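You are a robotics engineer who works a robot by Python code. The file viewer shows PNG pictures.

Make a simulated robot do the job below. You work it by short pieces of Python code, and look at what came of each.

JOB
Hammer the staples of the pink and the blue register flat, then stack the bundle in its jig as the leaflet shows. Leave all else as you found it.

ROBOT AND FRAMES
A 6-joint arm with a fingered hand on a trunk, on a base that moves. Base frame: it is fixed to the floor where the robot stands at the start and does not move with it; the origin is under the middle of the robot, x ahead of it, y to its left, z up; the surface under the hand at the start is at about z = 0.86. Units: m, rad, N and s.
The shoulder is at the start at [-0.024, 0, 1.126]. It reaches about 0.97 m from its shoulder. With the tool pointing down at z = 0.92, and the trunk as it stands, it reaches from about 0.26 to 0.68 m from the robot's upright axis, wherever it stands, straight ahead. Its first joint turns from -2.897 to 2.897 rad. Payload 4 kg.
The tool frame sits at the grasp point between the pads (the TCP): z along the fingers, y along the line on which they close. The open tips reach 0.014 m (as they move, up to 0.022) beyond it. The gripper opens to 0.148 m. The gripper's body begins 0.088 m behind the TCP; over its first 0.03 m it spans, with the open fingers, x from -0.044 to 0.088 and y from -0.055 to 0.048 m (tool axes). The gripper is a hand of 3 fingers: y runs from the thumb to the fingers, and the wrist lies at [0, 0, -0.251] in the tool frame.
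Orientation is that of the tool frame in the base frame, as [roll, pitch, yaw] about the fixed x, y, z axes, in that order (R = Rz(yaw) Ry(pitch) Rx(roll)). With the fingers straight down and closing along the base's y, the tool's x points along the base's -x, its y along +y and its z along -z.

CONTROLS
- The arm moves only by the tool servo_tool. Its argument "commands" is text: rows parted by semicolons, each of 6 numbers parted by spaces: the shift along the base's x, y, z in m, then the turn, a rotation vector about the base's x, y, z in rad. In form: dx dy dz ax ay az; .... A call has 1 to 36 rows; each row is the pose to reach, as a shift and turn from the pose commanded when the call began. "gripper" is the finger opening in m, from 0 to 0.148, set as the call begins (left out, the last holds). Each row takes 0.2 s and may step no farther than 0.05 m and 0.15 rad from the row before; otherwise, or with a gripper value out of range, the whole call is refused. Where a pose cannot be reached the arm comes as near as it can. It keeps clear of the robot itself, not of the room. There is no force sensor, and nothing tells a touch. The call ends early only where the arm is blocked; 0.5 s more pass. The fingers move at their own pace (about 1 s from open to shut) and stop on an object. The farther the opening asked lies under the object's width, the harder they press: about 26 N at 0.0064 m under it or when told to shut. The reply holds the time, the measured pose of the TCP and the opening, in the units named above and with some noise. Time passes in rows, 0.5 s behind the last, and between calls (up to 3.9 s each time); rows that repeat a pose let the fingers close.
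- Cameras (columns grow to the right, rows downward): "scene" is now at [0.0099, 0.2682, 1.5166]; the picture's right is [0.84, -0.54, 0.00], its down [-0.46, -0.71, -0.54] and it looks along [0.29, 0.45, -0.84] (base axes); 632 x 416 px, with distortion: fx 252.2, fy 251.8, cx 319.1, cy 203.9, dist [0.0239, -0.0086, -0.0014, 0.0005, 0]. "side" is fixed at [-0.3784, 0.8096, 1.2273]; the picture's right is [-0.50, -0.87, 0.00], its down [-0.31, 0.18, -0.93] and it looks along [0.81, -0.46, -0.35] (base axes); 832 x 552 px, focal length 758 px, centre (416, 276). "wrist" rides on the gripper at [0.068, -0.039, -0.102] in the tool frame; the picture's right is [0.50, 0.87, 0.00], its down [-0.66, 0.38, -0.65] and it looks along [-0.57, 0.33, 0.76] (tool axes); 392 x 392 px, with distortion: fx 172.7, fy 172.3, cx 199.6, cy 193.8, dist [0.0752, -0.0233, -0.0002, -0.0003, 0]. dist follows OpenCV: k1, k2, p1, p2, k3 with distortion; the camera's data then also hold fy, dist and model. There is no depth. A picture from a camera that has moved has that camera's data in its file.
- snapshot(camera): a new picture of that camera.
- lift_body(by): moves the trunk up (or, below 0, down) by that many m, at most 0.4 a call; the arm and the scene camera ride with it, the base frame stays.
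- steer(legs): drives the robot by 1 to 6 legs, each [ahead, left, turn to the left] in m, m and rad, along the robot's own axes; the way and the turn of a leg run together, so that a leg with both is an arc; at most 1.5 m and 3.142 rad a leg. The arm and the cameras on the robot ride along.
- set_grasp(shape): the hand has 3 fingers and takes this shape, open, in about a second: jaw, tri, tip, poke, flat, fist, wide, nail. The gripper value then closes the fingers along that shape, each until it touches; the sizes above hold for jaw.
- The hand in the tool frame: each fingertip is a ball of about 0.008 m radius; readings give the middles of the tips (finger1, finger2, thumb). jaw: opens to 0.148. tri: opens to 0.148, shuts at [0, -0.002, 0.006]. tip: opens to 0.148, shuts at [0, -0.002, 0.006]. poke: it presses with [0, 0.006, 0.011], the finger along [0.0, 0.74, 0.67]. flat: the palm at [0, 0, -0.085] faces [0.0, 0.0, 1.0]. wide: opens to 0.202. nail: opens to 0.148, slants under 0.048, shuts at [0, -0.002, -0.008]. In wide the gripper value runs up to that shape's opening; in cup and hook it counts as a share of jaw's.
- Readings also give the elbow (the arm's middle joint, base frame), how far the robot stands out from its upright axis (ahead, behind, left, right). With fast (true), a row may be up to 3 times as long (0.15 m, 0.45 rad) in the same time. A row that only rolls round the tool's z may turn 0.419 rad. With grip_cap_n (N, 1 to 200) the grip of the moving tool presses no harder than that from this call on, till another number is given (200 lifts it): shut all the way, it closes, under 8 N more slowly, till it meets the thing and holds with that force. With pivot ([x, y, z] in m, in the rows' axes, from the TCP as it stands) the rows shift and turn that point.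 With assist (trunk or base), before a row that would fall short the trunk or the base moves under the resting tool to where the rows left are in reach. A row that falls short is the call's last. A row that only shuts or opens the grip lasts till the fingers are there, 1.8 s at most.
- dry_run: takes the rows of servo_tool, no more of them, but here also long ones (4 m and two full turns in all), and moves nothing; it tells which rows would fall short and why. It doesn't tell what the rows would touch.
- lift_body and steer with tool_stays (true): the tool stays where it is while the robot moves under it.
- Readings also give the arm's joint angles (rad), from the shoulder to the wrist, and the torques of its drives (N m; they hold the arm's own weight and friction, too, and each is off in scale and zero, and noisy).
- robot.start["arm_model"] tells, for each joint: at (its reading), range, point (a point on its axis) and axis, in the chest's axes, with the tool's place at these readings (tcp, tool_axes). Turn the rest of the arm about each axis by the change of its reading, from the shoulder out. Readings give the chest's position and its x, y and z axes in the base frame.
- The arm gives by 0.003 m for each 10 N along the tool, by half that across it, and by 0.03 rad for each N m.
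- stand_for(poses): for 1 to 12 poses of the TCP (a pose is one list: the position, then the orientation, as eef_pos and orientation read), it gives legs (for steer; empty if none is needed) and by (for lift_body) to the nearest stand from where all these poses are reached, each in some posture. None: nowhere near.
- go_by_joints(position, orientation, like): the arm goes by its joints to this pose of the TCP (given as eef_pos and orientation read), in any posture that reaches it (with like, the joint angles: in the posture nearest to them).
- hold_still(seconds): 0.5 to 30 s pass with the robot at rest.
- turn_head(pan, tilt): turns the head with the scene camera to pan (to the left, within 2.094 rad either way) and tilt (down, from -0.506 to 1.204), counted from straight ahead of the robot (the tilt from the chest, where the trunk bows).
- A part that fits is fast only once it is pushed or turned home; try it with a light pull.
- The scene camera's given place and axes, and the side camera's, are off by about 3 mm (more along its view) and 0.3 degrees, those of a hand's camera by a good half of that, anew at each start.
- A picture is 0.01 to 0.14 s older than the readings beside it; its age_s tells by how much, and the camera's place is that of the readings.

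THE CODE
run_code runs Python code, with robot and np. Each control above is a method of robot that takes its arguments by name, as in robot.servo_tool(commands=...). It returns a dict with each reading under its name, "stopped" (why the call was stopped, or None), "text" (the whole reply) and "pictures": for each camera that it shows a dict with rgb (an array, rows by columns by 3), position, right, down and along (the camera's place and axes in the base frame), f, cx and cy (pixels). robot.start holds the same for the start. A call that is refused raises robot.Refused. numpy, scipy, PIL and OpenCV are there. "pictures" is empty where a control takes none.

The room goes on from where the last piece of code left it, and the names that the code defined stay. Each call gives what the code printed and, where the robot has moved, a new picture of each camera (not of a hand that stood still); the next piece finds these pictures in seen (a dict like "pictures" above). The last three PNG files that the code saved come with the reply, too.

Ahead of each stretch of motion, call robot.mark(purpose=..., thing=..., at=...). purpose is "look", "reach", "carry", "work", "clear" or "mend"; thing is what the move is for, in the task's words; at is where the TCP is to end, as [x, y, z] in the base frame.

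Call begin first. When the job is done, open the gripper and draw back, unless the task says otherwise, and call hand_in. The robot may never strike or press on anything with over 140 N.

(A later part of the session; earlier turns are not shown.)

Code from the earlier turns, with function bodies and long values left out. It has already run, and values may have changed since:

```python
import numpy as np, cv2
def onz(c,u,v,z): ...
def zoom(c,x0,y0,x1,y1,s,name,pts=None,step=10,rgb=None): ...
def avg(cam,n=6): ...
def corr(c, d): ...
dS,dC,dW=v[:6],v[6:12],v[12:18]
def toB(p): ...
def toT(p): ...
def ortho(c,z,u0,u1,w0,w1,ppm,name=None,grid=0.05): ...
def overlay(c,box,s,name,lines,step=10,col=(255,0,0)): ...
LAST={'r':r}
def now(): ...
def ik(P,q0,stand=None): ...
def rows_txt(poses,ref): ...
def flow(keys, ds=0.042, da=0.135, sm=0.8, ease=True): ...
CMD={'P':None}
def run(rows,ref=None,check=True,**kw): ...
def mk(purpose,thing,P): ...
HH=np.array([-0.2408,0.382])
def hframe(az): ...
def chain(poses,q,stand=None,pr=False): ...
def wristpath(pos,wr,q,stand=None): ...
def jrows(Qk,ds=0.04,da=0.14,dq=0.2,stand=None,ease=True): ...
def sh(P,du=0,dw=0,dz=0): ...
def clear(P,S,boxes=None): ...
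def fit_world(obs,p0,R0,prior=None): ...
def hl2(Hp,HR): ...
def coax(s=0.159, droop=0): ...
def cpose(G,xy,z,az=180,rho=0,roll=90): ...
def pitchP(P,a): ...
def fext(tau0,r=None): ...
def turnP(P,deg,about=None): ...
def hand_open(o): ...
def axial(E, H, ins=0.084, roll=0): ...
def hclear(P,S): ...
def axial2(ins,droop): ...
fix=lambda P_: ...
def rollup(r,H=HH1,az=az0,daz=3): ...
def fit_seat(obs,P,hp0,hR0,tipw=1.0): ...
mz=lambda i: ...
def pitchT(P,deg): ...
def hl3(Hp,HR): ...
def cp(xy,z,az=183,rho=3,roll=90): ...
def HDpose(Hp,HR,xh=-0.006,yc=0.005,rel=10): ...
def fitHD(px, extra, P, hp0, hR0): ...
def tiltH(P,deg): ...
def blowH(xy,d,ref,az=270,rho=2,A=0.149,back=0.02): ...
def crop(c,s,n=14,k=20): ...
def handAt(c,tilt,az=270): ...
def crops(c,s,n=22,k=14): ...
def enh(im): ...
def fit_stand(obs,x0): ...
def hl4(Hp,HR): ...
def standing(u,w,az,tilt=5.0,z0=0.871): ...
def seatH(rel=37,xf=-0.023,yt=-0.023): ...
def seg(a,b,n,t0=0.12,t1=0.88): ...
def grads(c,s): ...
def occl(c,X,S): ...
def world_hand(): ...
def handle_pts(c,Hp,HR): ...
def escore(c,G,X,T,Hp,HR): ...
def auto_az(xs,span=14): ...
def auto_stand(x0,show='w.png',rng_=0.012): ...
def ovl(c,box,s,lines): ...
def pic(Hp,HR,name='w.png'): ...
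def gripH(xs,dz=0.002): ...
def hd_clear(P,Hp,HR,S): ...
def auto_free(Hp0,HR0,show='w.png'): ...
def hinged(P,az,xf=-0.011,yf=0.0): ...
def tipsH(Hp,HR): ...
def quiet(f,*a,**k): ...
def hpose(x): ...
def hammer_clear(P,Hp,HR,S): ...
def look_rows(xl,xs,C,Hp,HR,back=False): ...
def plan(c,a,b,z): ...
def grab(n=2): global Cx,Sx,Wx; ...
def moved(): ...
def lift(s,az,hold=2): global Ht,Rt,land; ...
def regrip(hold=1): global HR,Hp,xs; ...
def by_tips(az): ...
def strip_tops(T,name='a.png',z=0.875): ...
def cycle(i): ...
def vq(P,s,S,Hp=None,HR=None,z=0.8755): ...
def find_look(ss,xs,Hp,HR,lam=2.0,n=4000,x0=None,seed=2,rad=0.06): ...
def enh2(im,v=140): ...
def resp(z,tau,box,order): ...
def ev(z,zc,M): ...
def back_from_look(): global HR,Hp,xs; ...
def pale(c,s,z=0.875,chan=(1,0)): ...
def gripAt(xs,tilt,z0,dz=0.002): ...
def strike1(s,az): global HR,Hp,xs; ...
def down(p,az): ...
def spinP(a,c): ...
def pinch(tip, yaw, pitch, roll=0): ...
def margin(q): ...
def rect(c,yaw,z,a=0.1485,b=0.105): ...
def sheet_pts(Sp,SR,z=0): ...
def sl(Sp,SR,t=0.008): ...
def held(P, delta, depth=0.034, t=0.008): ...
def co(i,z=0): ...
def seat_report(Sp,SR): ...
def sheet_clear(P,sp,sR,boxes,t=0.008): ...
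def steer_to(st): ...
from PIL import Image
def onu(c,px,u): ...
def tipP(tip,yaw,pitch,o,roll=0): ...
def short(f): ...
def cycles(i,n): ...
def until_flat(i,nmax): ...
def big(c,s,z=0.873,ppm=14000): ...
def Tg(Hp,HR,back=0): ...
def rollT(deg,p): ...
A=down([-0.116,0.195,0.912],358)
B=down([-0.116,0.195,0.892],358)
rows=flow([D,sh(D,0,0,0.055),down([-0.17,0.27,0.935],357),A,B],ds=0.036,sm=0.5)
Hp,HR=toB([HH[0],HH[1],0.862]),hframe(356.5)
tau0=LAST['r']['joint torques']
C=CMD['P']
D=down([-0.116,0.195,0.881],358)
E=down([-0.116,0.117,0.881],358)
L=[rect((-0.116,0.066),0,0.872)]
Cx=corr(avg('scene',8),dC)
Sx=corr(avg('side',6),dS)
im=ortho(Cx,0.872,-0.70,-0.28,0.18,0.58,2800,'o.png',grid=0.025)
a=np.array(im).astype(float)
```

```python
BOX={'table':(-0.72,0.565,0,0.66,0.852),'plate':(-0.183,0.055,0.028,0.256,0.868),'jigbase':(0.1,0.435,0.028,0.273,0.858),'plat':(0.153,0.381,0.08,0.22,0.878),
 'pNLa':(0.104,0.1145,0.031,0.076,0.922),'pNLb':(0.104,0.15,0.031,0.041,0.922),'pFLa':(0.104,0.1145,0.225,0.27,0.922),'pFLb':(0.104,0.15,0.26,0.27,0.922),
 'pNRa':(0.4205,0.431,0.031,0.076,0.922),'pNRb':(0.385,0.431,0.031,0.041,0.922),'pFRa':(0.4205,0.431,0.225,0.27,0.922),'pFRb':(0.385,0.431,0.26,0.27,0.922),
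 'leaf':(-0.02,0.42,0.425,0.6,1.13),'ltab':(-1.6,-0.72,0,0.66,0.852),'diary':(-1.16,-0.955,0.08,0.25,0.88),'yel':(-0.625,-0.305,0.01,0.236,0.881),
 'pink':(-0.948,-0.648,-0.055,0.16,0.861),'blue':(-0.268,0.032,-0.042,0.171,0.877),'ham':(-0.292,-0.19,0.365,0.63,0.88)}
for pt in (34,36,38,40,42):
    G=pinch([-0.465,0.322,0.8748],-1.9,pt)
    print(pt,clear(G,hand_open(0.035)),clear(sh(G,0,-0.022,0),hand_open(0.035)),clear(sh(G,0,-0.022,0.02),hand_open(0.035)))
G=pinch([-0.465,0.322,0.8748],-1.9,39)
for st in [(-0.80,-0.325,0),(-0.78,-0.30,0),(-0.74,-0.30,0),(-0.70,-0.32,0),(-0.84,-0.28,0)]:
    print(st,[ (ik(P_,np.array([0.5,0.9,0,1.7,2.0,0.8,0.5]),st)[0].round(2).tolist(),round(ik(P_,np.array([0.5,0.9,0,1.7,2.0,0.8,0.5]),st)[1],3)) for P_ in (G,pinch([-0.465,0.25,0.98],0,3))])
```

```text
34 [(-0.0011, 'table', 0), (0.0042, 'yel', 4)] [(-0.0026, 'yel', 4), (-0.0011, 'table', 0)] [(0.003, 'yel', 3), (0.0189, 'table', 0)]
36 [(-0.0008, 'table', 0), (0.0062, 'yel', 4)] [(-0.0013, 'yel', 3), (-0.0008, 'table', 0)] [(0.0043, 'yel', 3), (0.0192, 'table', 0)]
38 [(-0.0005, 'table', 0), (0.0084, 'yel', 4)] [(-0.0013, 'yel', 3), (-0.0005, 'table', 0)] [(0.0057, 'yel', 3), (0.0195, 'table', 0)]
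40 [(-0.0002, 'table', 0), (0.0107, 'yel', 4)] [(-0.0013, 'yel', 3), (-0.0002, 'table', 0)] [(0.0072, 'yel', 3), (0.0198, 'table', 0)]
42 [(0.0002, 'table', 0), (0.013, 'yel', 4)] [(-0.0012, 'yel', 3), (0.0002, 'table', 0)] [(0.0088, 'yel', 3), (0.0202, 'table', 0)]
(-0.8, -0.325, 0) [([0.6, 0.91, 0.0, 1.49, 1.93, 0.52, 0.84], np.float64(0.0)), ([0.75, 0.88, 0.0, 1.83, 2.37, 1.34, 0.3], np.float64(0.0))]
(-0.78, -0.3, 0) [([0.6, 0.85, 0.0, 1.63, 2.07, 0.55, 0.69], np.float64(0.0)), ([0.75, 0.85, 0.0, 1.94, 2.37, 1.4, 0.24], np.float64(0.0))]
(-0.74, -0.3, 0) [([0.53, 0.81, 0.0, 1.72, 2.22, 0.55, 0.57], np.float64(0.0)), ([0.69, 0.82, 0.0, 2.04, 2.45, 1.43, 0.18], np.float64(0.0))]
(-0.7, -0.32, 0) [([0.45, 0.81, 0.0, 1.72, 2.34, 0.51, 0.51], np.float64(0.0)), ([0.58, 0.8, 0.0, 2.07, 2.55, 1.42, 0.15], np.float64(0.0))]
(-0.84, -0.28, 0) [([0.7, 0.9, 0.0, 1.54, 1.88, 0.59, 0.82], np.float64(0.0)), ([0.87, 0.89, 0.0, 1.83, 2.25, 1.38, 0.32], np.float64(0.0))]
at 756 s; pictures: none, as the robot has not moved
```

```python
PT=44; uG=-0.465
def gk(w,z): return tipP([uG,w,z],-1.9,PT,0.035)
GA=[gk(0.287,0.905),gk(0.2925,0.878),gk(0.297,0.8675),gk(0.304,0.8635),gk(0.312,0.8632)]
print([clear(p,hand_open(0.035)) for p in GA])
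print(toT(GA[-1][0]+GA[-1][1]@np.array([0,-0.002,0.006])))
stG=(-0.75,-0.31,0)
qg,e=ik(GA[0],np.array([0.5,0.9,0,1.7,2.0,0.8,0.5]),stG); print(qg.round(2),e,ik(GA[-1],qg,stG)[0].round(2))
C=CMD['P']; U=down([-0.125,0.15,0.965],355)
mk('clear','blue register',U)
run(flow([C,sh(C,dz=0.025),U],sm=0.3),C)
mk('reach','grey board',GA[-1])
steer_to(stG)
q=np.array(LAST['r']['joint angles']); qg,e=ik(GA[0],qg)
bb=(-9,)
for dz in (0.0,):
    pos=[[-0.56,0.12,0.985],[-0.51,0.20,0.985],[-0.475,0.265,0.955]]
    wr=[q[4:]*(1-a)+qg[4:]*a+np.array([0,0.1*np.sin(np.pi*a),0]) for a in (0.35,0.7,0.95)]
    _,Qk=wristpath(pos,wr,q); R_,Q_=jrows([q,*Qk,qg],dq=0.24); R_[-1]=GA[0]
    print(len(R_),[clear(p,hand_open(0.05))[0][0] for p in R_])
print(robot.dry_run(commands=rows_txt(R_,CMD['P']))['text'])
```

```text
[[(0.0314, 'yel', 3), (0.0435, 'table', 0)], [(0.0091, 'yel', 3), (0.0165, 'table', 0)], [(0.006, 'table', 0), (0.0075, 'yel', 3)], [(0.002, 'table', 0), (0.0131, 'yel', 4)], [(0.0017, 'table', 0), (0.0169, 'yel', 4)]]
[-0.46466029  0.32224058  0.87381026]
[0.56 0.7  0.   1.72 1.88 0.44 0.9 ] 2.0965272292945567e-06 [0.53 0.82 0.   1.61 1.94 0.43 0.85]
t 757.2 stopped None | TCP [-0.1254  0.1492  0.9644] z [-0.    -0.004 -1.   ] y [ 0.083  0.997 -0.004] | grip 0.0697 [[0.0372, 0.0209, 0.0062], [-0.0365, 0.0207, 0.006], [0.0005, -0.0428, 0.0063]]
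  base [-0.278 -0.216] 0.004 q [0.387, 0.248, 0.0, 2.087, 0.079, 0.686, -0.36] tau [1.16, -12.76, -0.04, -6.12, 0.02, -0.13, -0.06] chest z 1.1287
t 762.0 stopped None | TCP [-0.5972  0.0536  0.9642] z [-0.    -0.004 -1.   ] y [ 0.081  0.997 -0.004] | grip 0.07 [[0.0372, 0.0209, 0.0062], [-0.0374, 0.0225, 0.0062], [0.0005, -0.0428, 0.0063]]
  base [-0.744 -0.311] 0.0 q [0.389, 0.25, 0.0, 2.089, 0.08, 0.684, -0.361] tau [1.15, -12.89, -0.25, -6.24, 0.01, 0.0, -0.05] chest z 1.1282
24 [0.0672, 0.0688, 0.0702, 0.0715, 0.0726, 0.0737, 0.0748, 0.0758, 0.0769, 0.0778, 0.0781, 0.0778, 0.0769, 0.0757, 0.0742, 0.0724, 0.0706, 0.069, 0.0673, 0.0645, 0.0593, 0.0515, 0.0382, 0.0302]
every row is in reach
fingertips at the last pose, as now bent (base frame): [[0.425, 0.669, 0.899], [0.396, 0.737, 0.898], [0.452, 0.721, 0.945]]
at 762 s; pictures: scene, wrist, side
```

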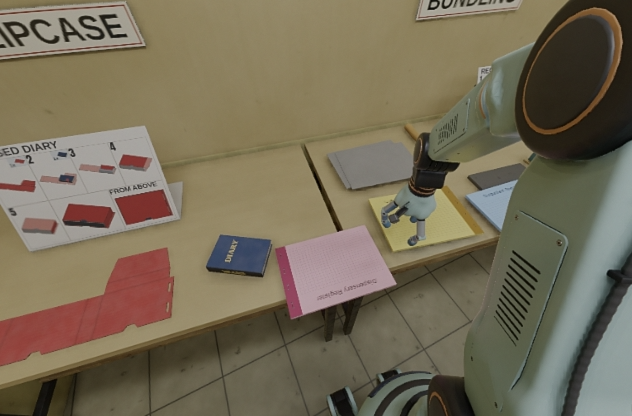

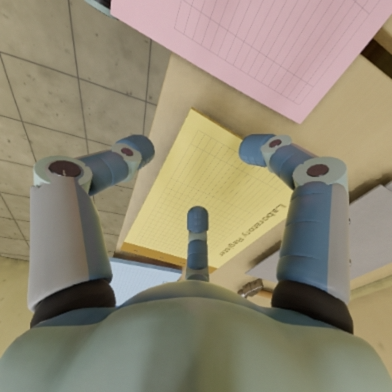

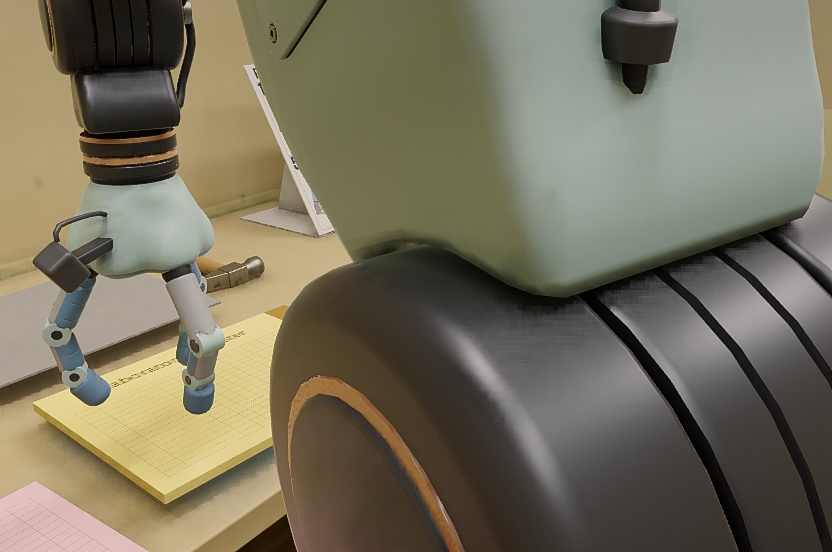

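```python
G1=gk(0.290,0.888)
run(R_+[G1],CMD['P'],gripper=0.035); grab(4)
L=[rect((-0.483,0.409),-1.9,0.876),rect((-0.508,0.430),1.9,0.874),rect((-0.463,0.131),-4.5,0.880)]
overlay(Wx,(0,0,392,392),3,'w.png',L,step=20); overlay(Sx,(0,240,300,440),4,'s.png',L,step=20)
```

```text
t 767.4 stopped None | TCP [-0.4655  0.2965  0.9012] z [ 0.023  0.718 -0.696] y [-0.028 -0.695 -0.718] | grip 0.0347 [[0.0216, 0.0131, 0.0054], [-0.0224, 0.0125, 0.0062], [0.0, -0.0247, 0.0062]]
  base [-0.745 -0.311] 0.0 q [0.552, 0.744, 0.0, 1.696, 1.925, 0.442, 0.862] tau [1.48, -19.65, -0.11, -6.73, 0.19, 0.35, -0.02] chest z 1.1282
at 767 s; pictures: scene, wrist, side, w.png, s.png
```

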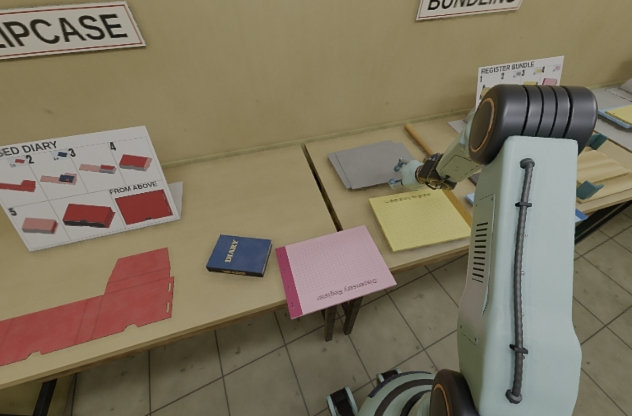

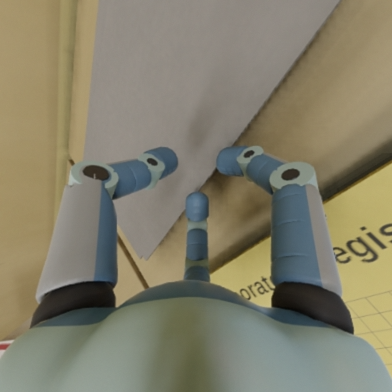

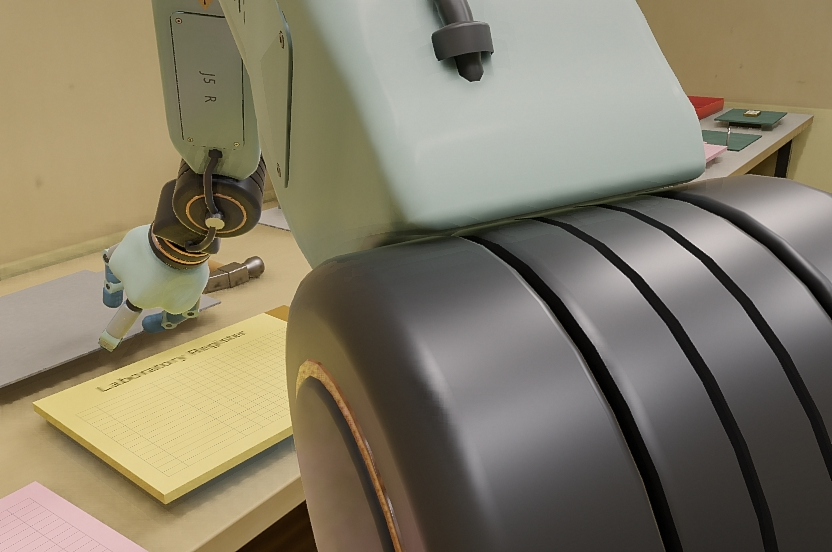

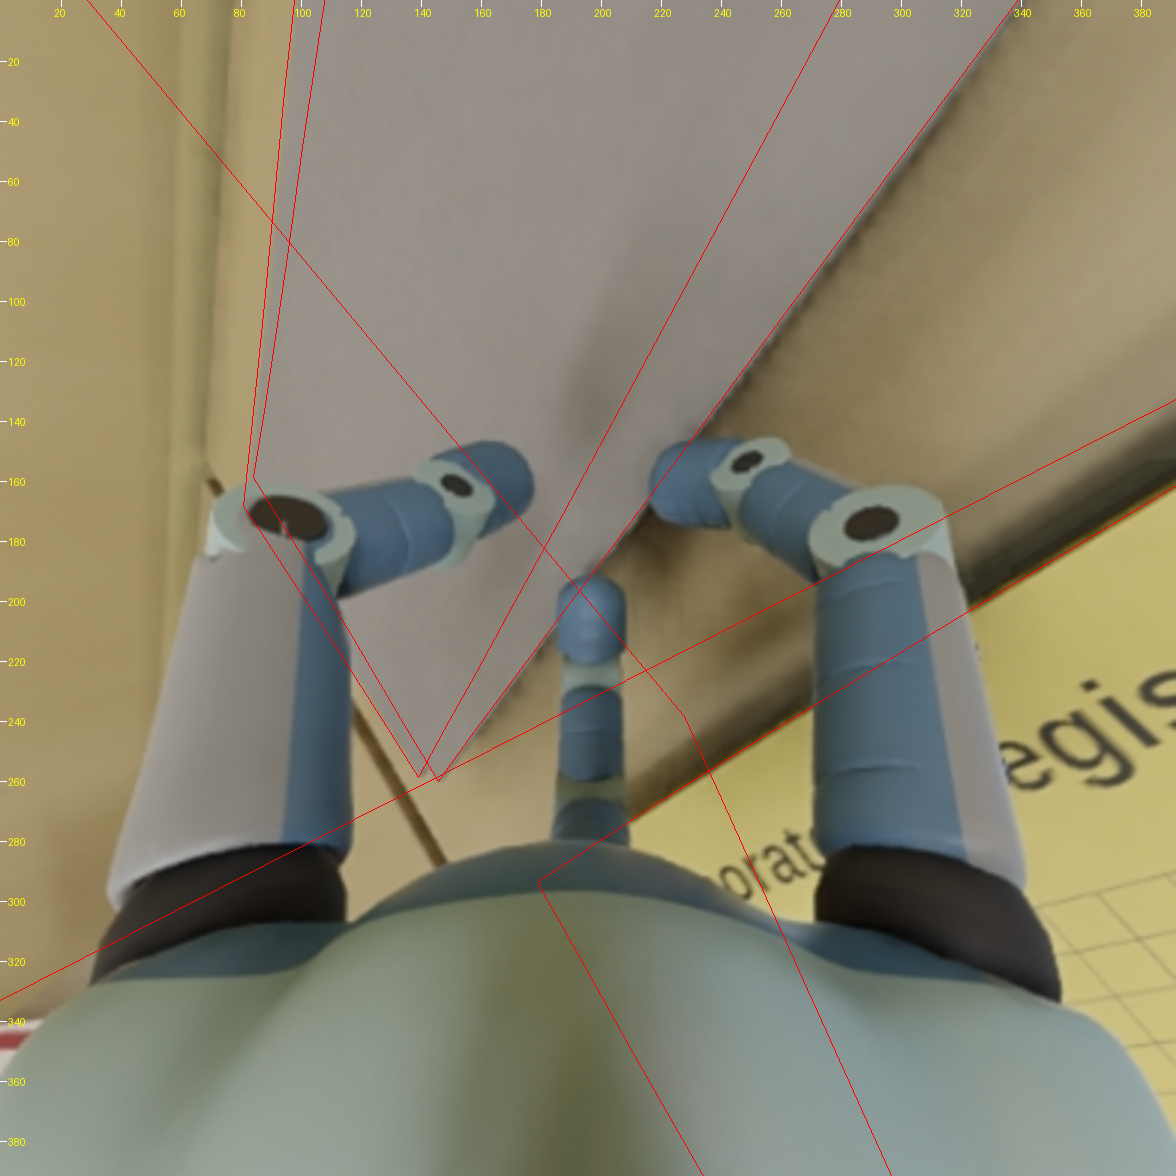

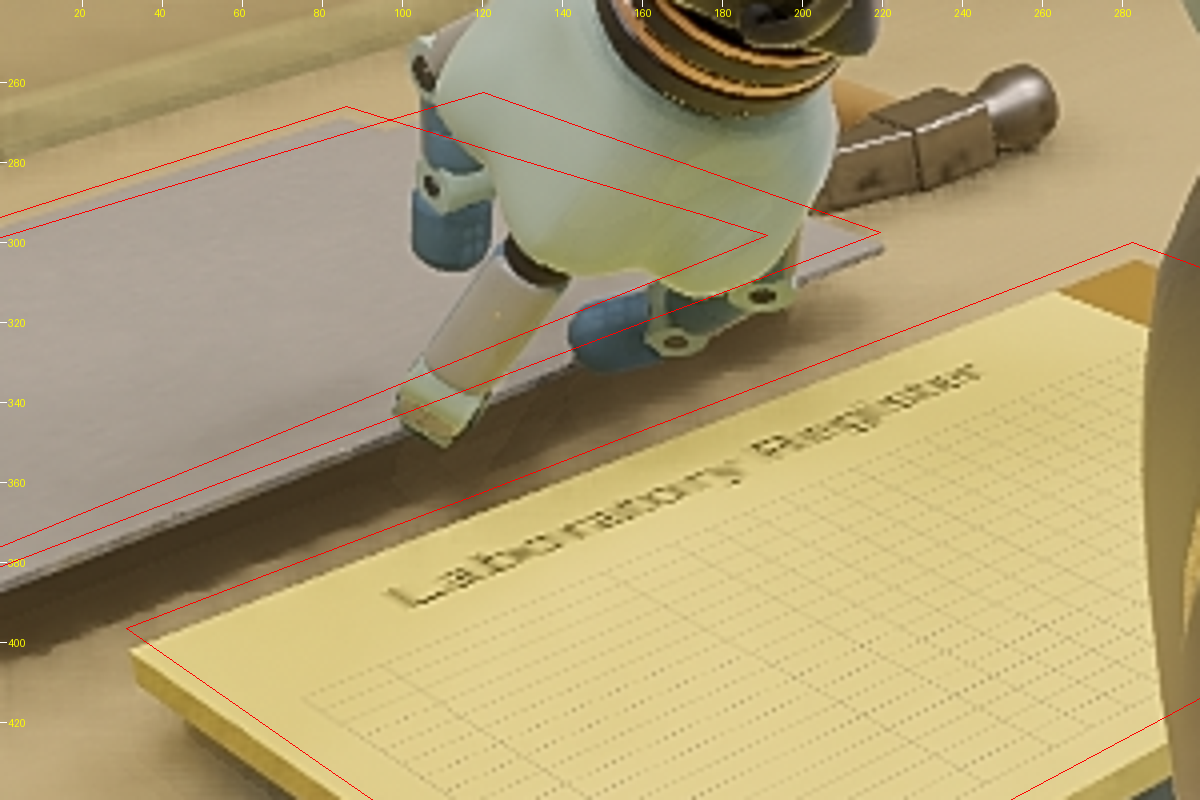

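```python
C=CMD['P']; tau0=LAST['r']['joint torques']
run(GA[1:],C); print(fext(tau0))
G=sh(GA[-1],0,0,0.001)
run([G],GA[-1],gripper=0.0,grip_cap_n=200); grab(3); print(fext(tau0))
print([toT(now()[0]+now()[1]@np.array(t)).round(4) for t in LAST['r']['fingertips']])
overlay(Wx,(0,0,392,392),3,'w.png',L[:2],step=20); zoom(Sx,0,240,300,440,4,'s.png',step=20)
```

```text
t 768.7 stopped None | TCP [-0.464   0.3126  0.8775] z [ 0.021  0.715 -0.698] y [-0.027 -0.698 -0.716] | grip 0.035 [[0.0216, 0.0131, 0.0054], [-0.0207, 0.0143, 0.0047], [0.0, -0.0247, 0.0062]]
  base [-0.745 -0.311] 0.0 q [0.532, 0.817, 0.0, 1.616, 1.932, 0.428, 0.871] tau [0.09, -20.52, -0.26, -6.69, 0.37, 0.7, -0.02] chest z 1.1278
[ 2.2  0.4 -1.5]
t 769.4 stopped None | TCP [-0.4671  0.3154  0.879 ] z [ 0.017  0.719 -0.695] y [-0.025 -0.694 -0.719] | grip 0.0193 [[0.016, 0.0094, 0.006], [-0.0152, 0.0062, 0.0056], [0.0007, -0.0177, 0.0065]]
  base [-0.745 -0.311] 0.0 q [0.532, 0.813, 0.0, 1.618, 1.93, 0.429, 0.873] tau [1.55, -19.04, -0.4, -6.07, 0.27, -0.07, -0.07] chest z 1.1279
[0.1 0.9 0.6]
[array([-0.4513,  0.3127,  0.868 ]), array([-0.4824,  0.3156,  0.8707]), array([-0.4659,  0.3323,  0.8872])]
at 770 s; pictures: scene, wrist, side, w.png, s.png
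```

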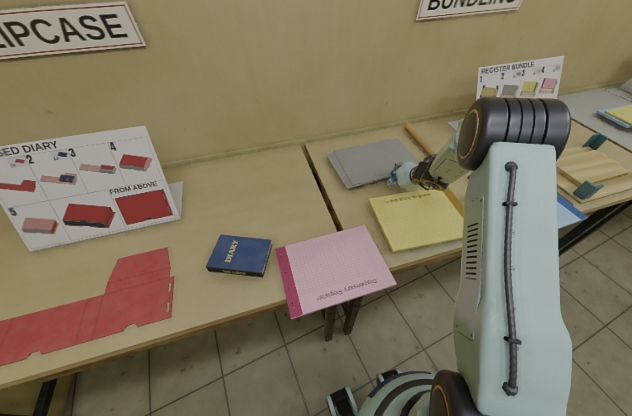

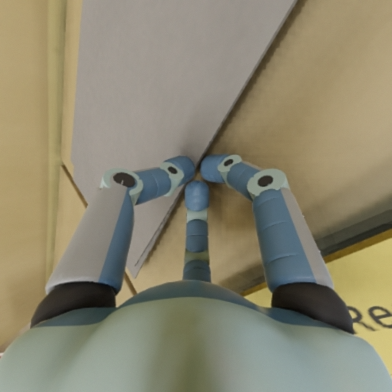

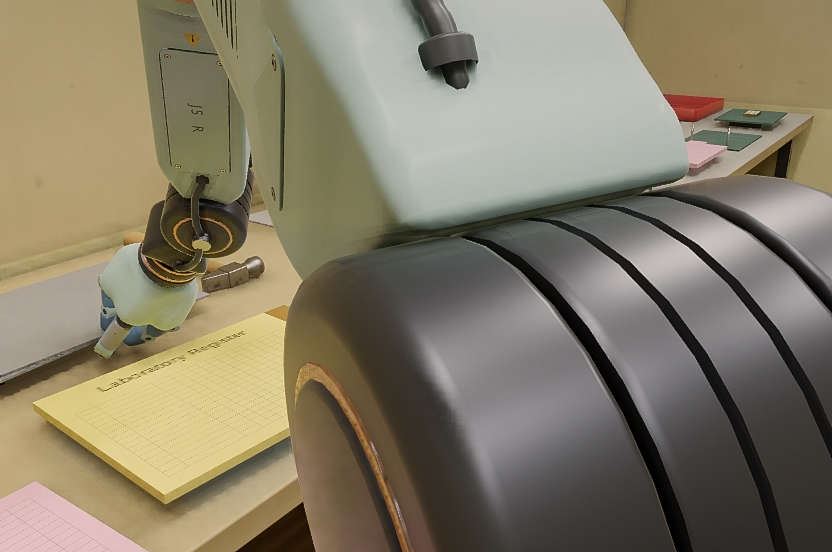

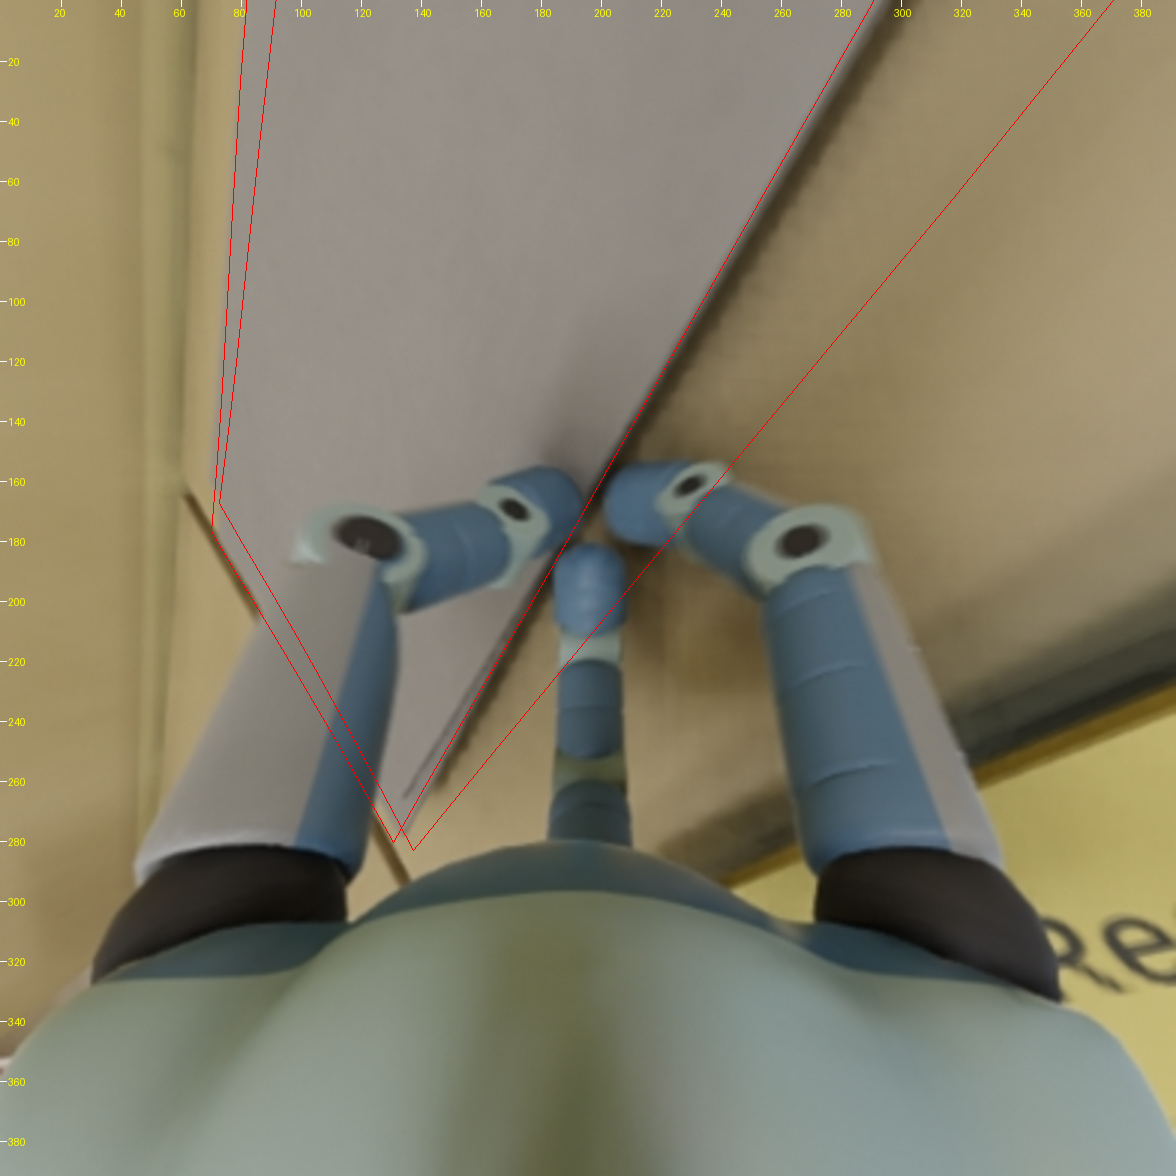

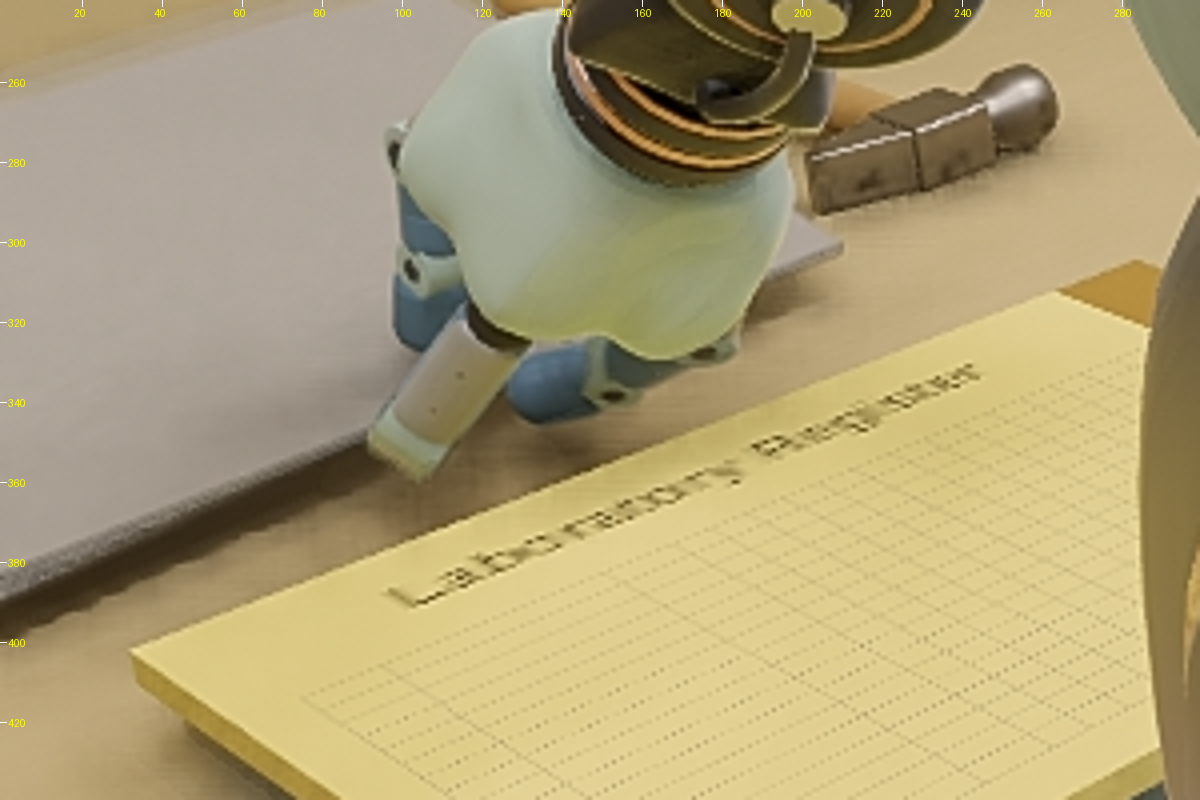

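```python
grab(3); r=robot.snapshot(camera='wrist'); print({k:r[k] for k in r if k in('fingertips','gripper_width','eef_pos','time')})
zoom(Sx,0,200,300,440,4,'s.png',step=20); zoom(Cx,310,110,450,220,8,'c.png',step=10); zoom(Wx,60,60,330,330,4,'w.png',step=20)
```

```text
{}
at 770 s; pictures: s.png, c.png, w.png
```

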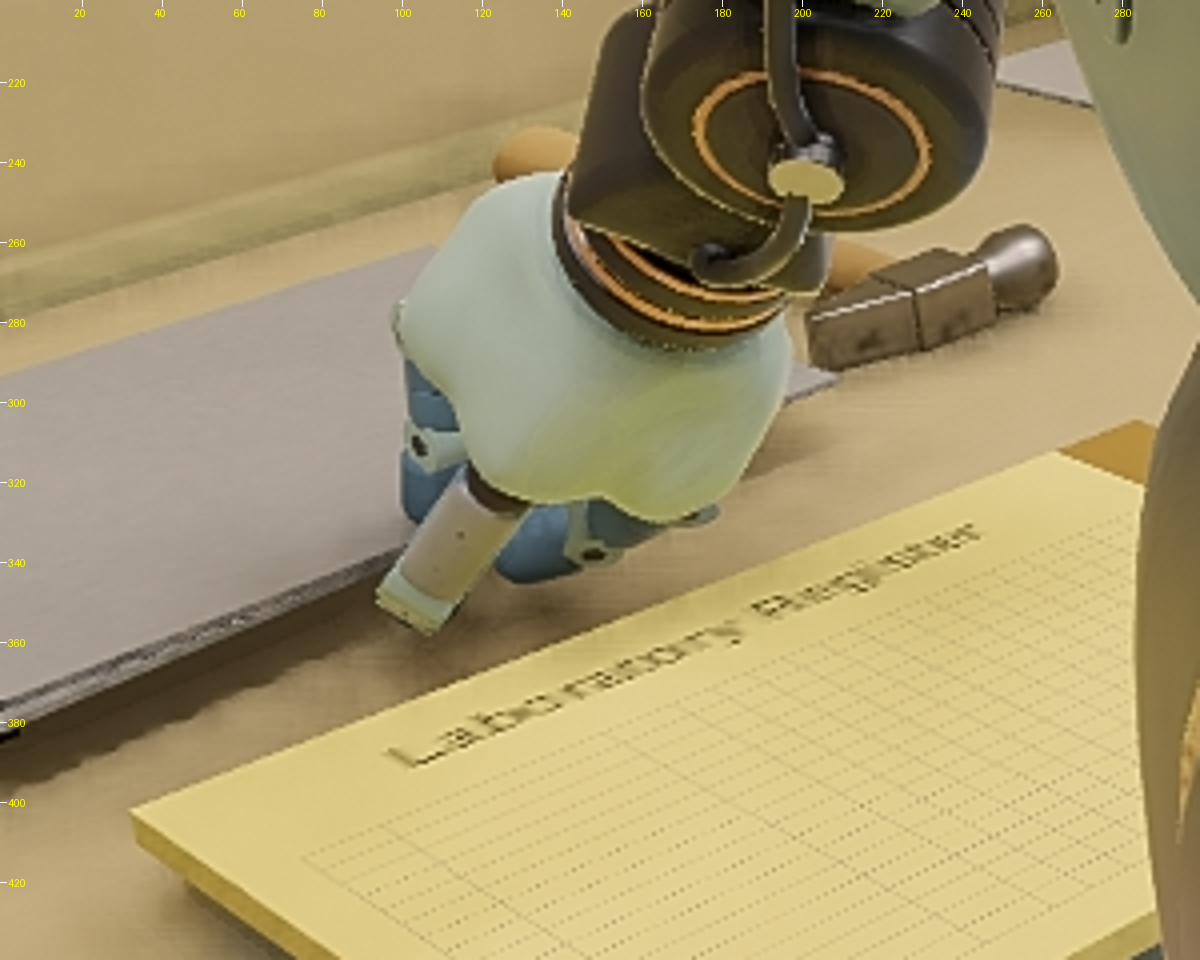

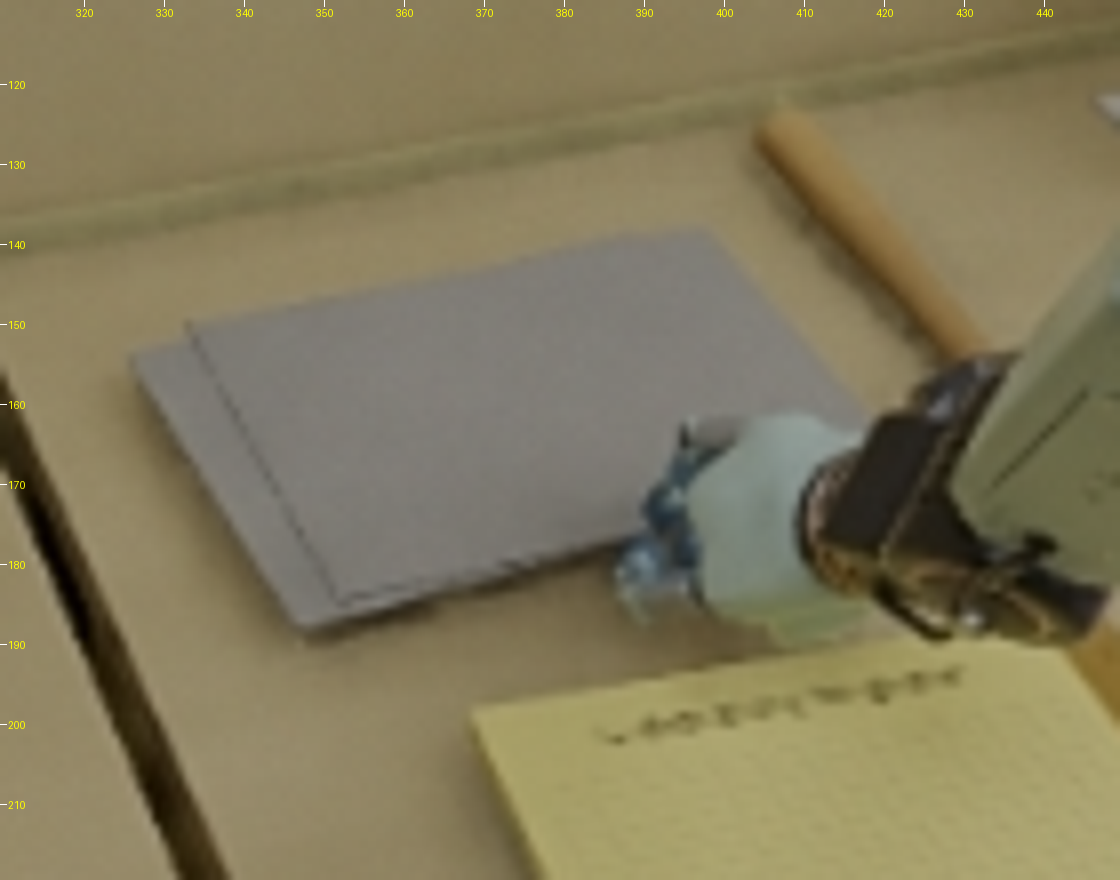

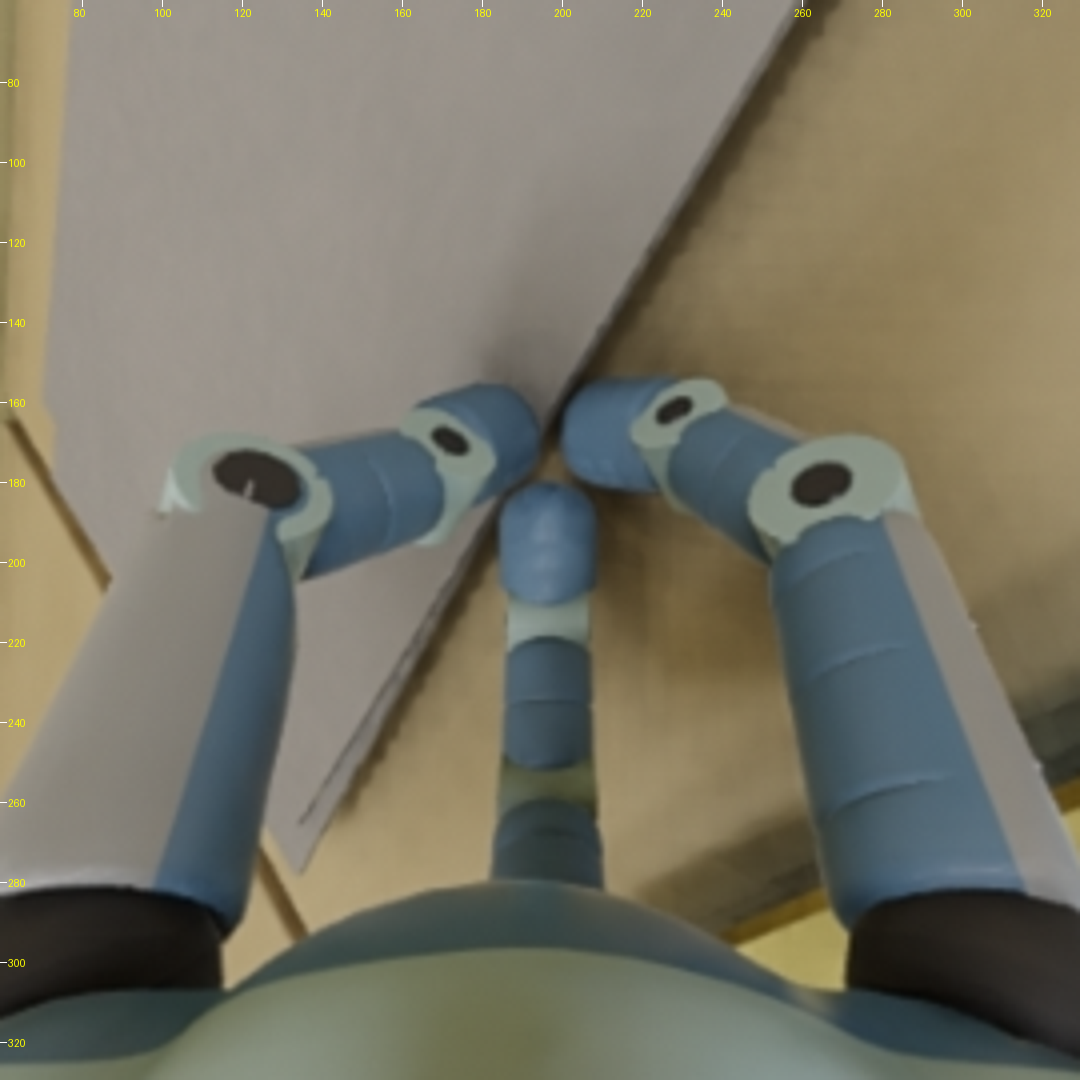

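```python
for p in ((134.5,265.5),(170,204),(197,163),(230,105),(257,60)): print(toT(onz(Wx,*p,0.876)).round(4))
print('B',toT(onz(Wx,135,277,0.874)).round(4))
im=ortho(Cx,0.872,-0.70,-0.28,0.20,0.60,2400,'o.png',grid=0.025)
a=np.array(im).astype(float); Image.fromarray(np.clip((a-70)*2.2,0,255).astype('u1')).save('o.png')
print(toT(onz(Sx,209,293.5,0.872)))
```

```text
[-0.6184  0.3262  0.876 ]
[-0.5033  0.3282  0.876 ]
[-0.4547  0.3264  0.876 ]
[-0.4122  0.3274  0.876 ]
[-0.3894  0.3272  0.876 ]
B [-0.6369  0.3178  0.874 ]
[-0.32933308  0.33045552  0.872     ]
at 770 s; pictures: o.png
```

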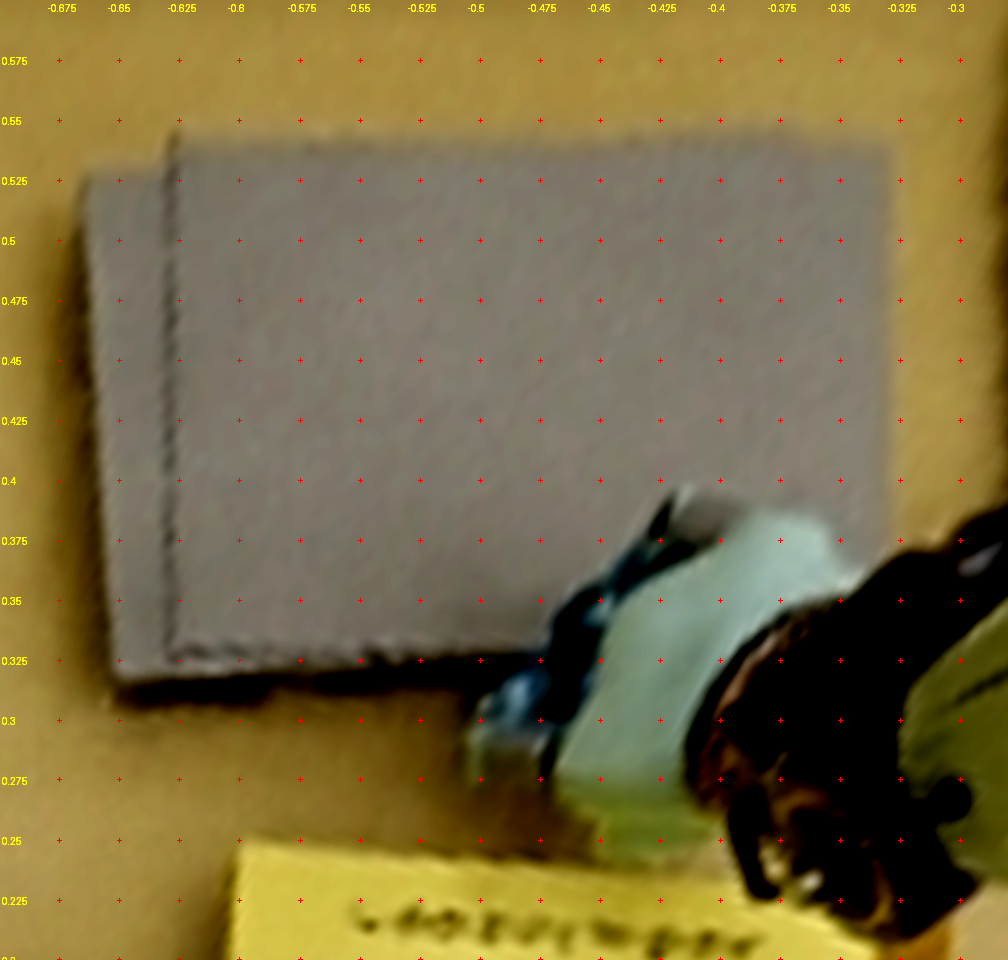

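```python
C=CMD['P']
def gk(w,z,u=-0.472,pt=44,o=0.04): return tipP([u,w,z],0,pt,o)
D0=gk(0.408,0.889)
rows=flow([C,sh(C,0,-0.006,0.012),gk(0.33,0.899),gk(0.39,0.899),D0],ds=0.03,sm=0.3)
Q,e=chain(rows,np.array(LAST['r']['joint angles'])); print(e,Q[-1].round(2))
mk('mend','grey board',gk(0.384,0.882))
run(rows[:1],C); run(rows[1:],rows[0],gripper=0.04); tau0=LAST['r']['joint torques']
D=gk(0.408,0.8815)
run([D],D0); print(fext(tau0),[toT(now()[0]+now()[1]@np.array(t)).round(4) for t in LAST['r']['fingertips']]); grab(2)
zoom(Wx,60,60,330,330,4,'w.png',step=20)
```

```text
1.4153785702408204e-06 [0.45 0.95 0.   1.21 1.31 0.37 1.57]
t 770.5 stopped None | TCP [-0.4663  0.314   0.8892] z [ 0.023  0.717 -0.696] y [-0.026 -0.696 -0.718] | grip 0.002 [[0.006, 0.0031, 0.0058], [-0.0079, 0.0029, 0.0059], [0.0001, -0.0099, 0.005]]
  base [-0.745 -0.311] 0.0 q [0.532, 0.789, 0.0, 1.63, 1.909, 0.422, 0.897] tau [1.4, -21.39, -0.2, -6.64, 0.18, 0.38, -0.08] chest z 1.1278
t 772.0 stopped None | TCP [-0.4719  0.4116  0.9022] z [-0.     0.718 -0.696] y [-0.003 -0.696 -0.718] | grip 0.0385 [[0.0242, 0.0143, 0.0064], [-0.0248, 0.0145, 0.0072], [0.0004, -0.0282, 0.0058]]
  base [-0.745 -0.311] 0.0 q [0.454, 0.942, 0.0, 1.216, 1.314, 0.372, 1.567] tau [1.48, -23.92, -0.22, -7.49, 0.19, -0.12, 0.02] chest z 1.1279
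t 772.7 stopped None | TCP [-0.4714  0.4125  0.8982] z [ 0.001  0.719 -0.695] y [-0.003 -0.695 -0.719] | grip 0.0388 [[0.0234, 0.0126, 0.0053], [-0.0241, 0.0131, 0.0054], [0.0004, -0.0282, 0.0058]]
  base [-0.745 -0.311] 0.0 q [0.454, 0.953, 0.0, 1.213, 1.337, 0.37, 1.546] tau [1.51, -20.93, -0.24, -5.9, 0.08, -0.15, 0.0] chest z 1.1279
[-0.3 -0.3  3.8] [array([-0.448 ,  0.4075,  0.8854]), array([-0.4955,  0.4073,  0.8851]), array([-0.4709,  0.4362,  0.9144])]
at 773 s; pictures: scene, wrist, side, w.png
```

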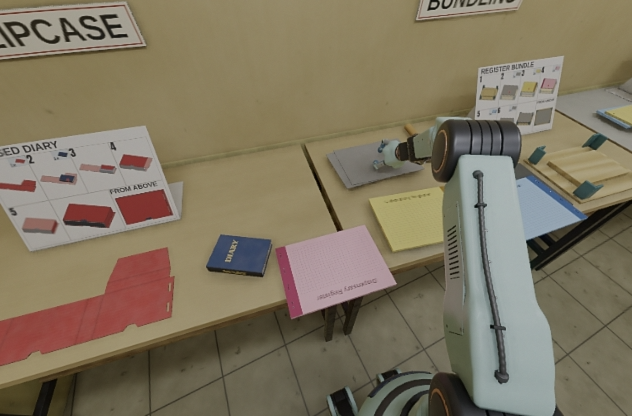

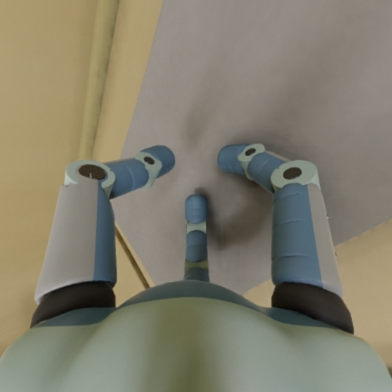

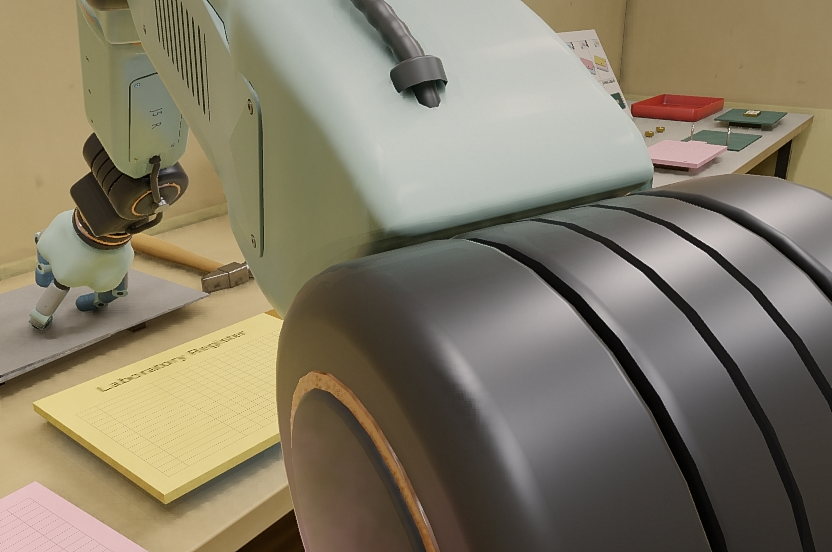

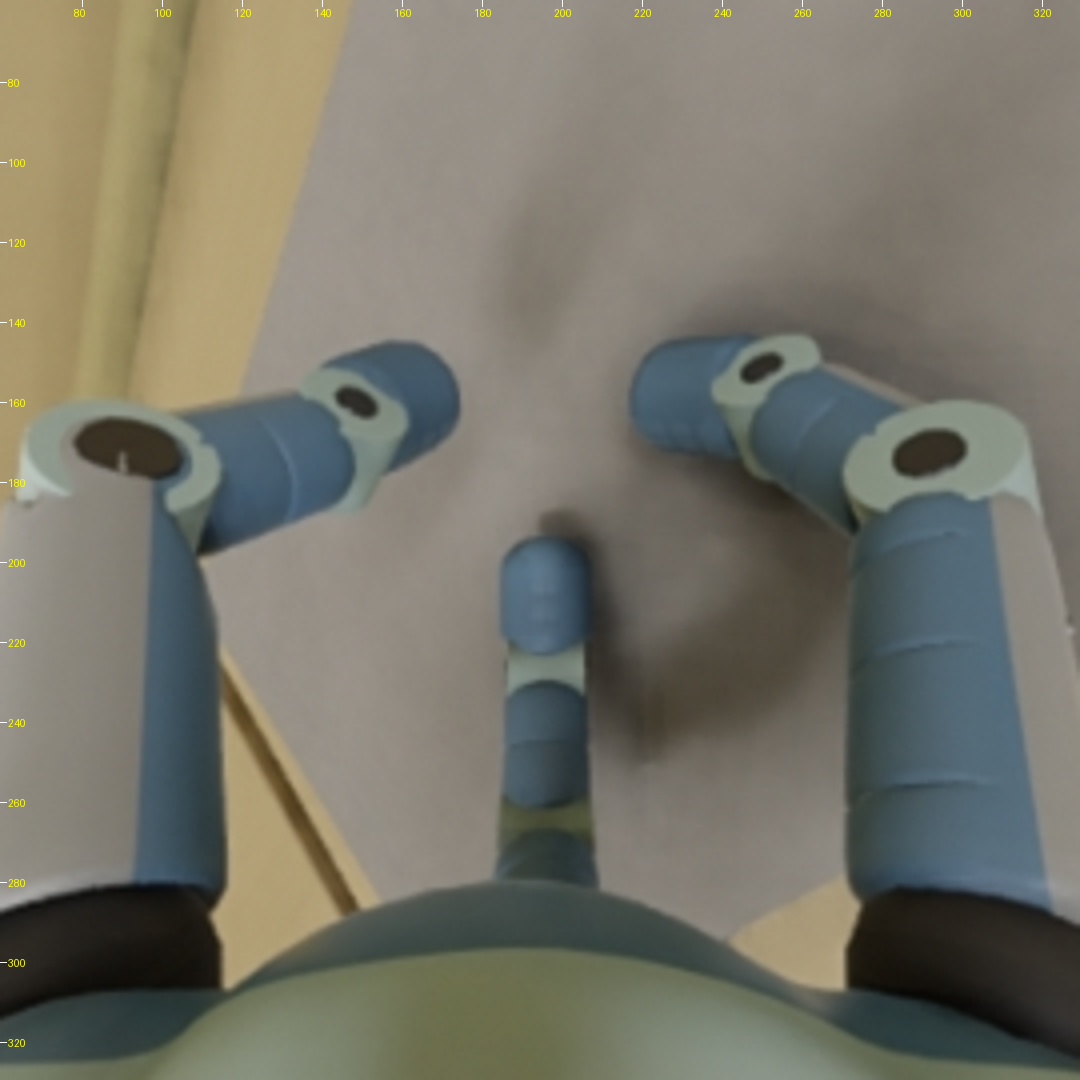

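```python
C=CMD['P']; E=gk(0.3845,0.881)
run(flow([C,E],ds=0.012,ease=False),C); print(fext(tau0)); grab(2); Cx=corr(avg('scene',5),dC)
im=ortho(Cx,0.872,-0.70,-0.28,0.20,0.60,2400,'o.png',grid=0.025)
a=np.array(im).astype(float); Image.fromarray(np.clip((a-70)*2.2,0,255).astype('u1')).save('o.png')
zoom(Sx,0,240,300,440,4,'s.png',step=20)
```

```text
t 773.6 stopped None | TCP [-0.4714  0.3894  0.8975] z [ 0.001  0.723 -0.691] y [-0.002 -0.691 -0.723] | grip 0.0383 [[0.0221, 0.0132, 0.0062], [-0.0245, 0.0136, 0.0056], [0.0004, -0.0282, 0.0058]]
  base [-0.745 -0.311] 0.0 q [0.473, 0.904, 0.0, 1.325, 1.503, 0.374, 1.356] tau [2.69, -19.07, -0.4, -4.32, -0.33, -0.19, -0.01] chest z 1.1279
[-0.7  2.9  5.4]
at 774 s; pictures: scene, wrist, side, o.png, s.png
```

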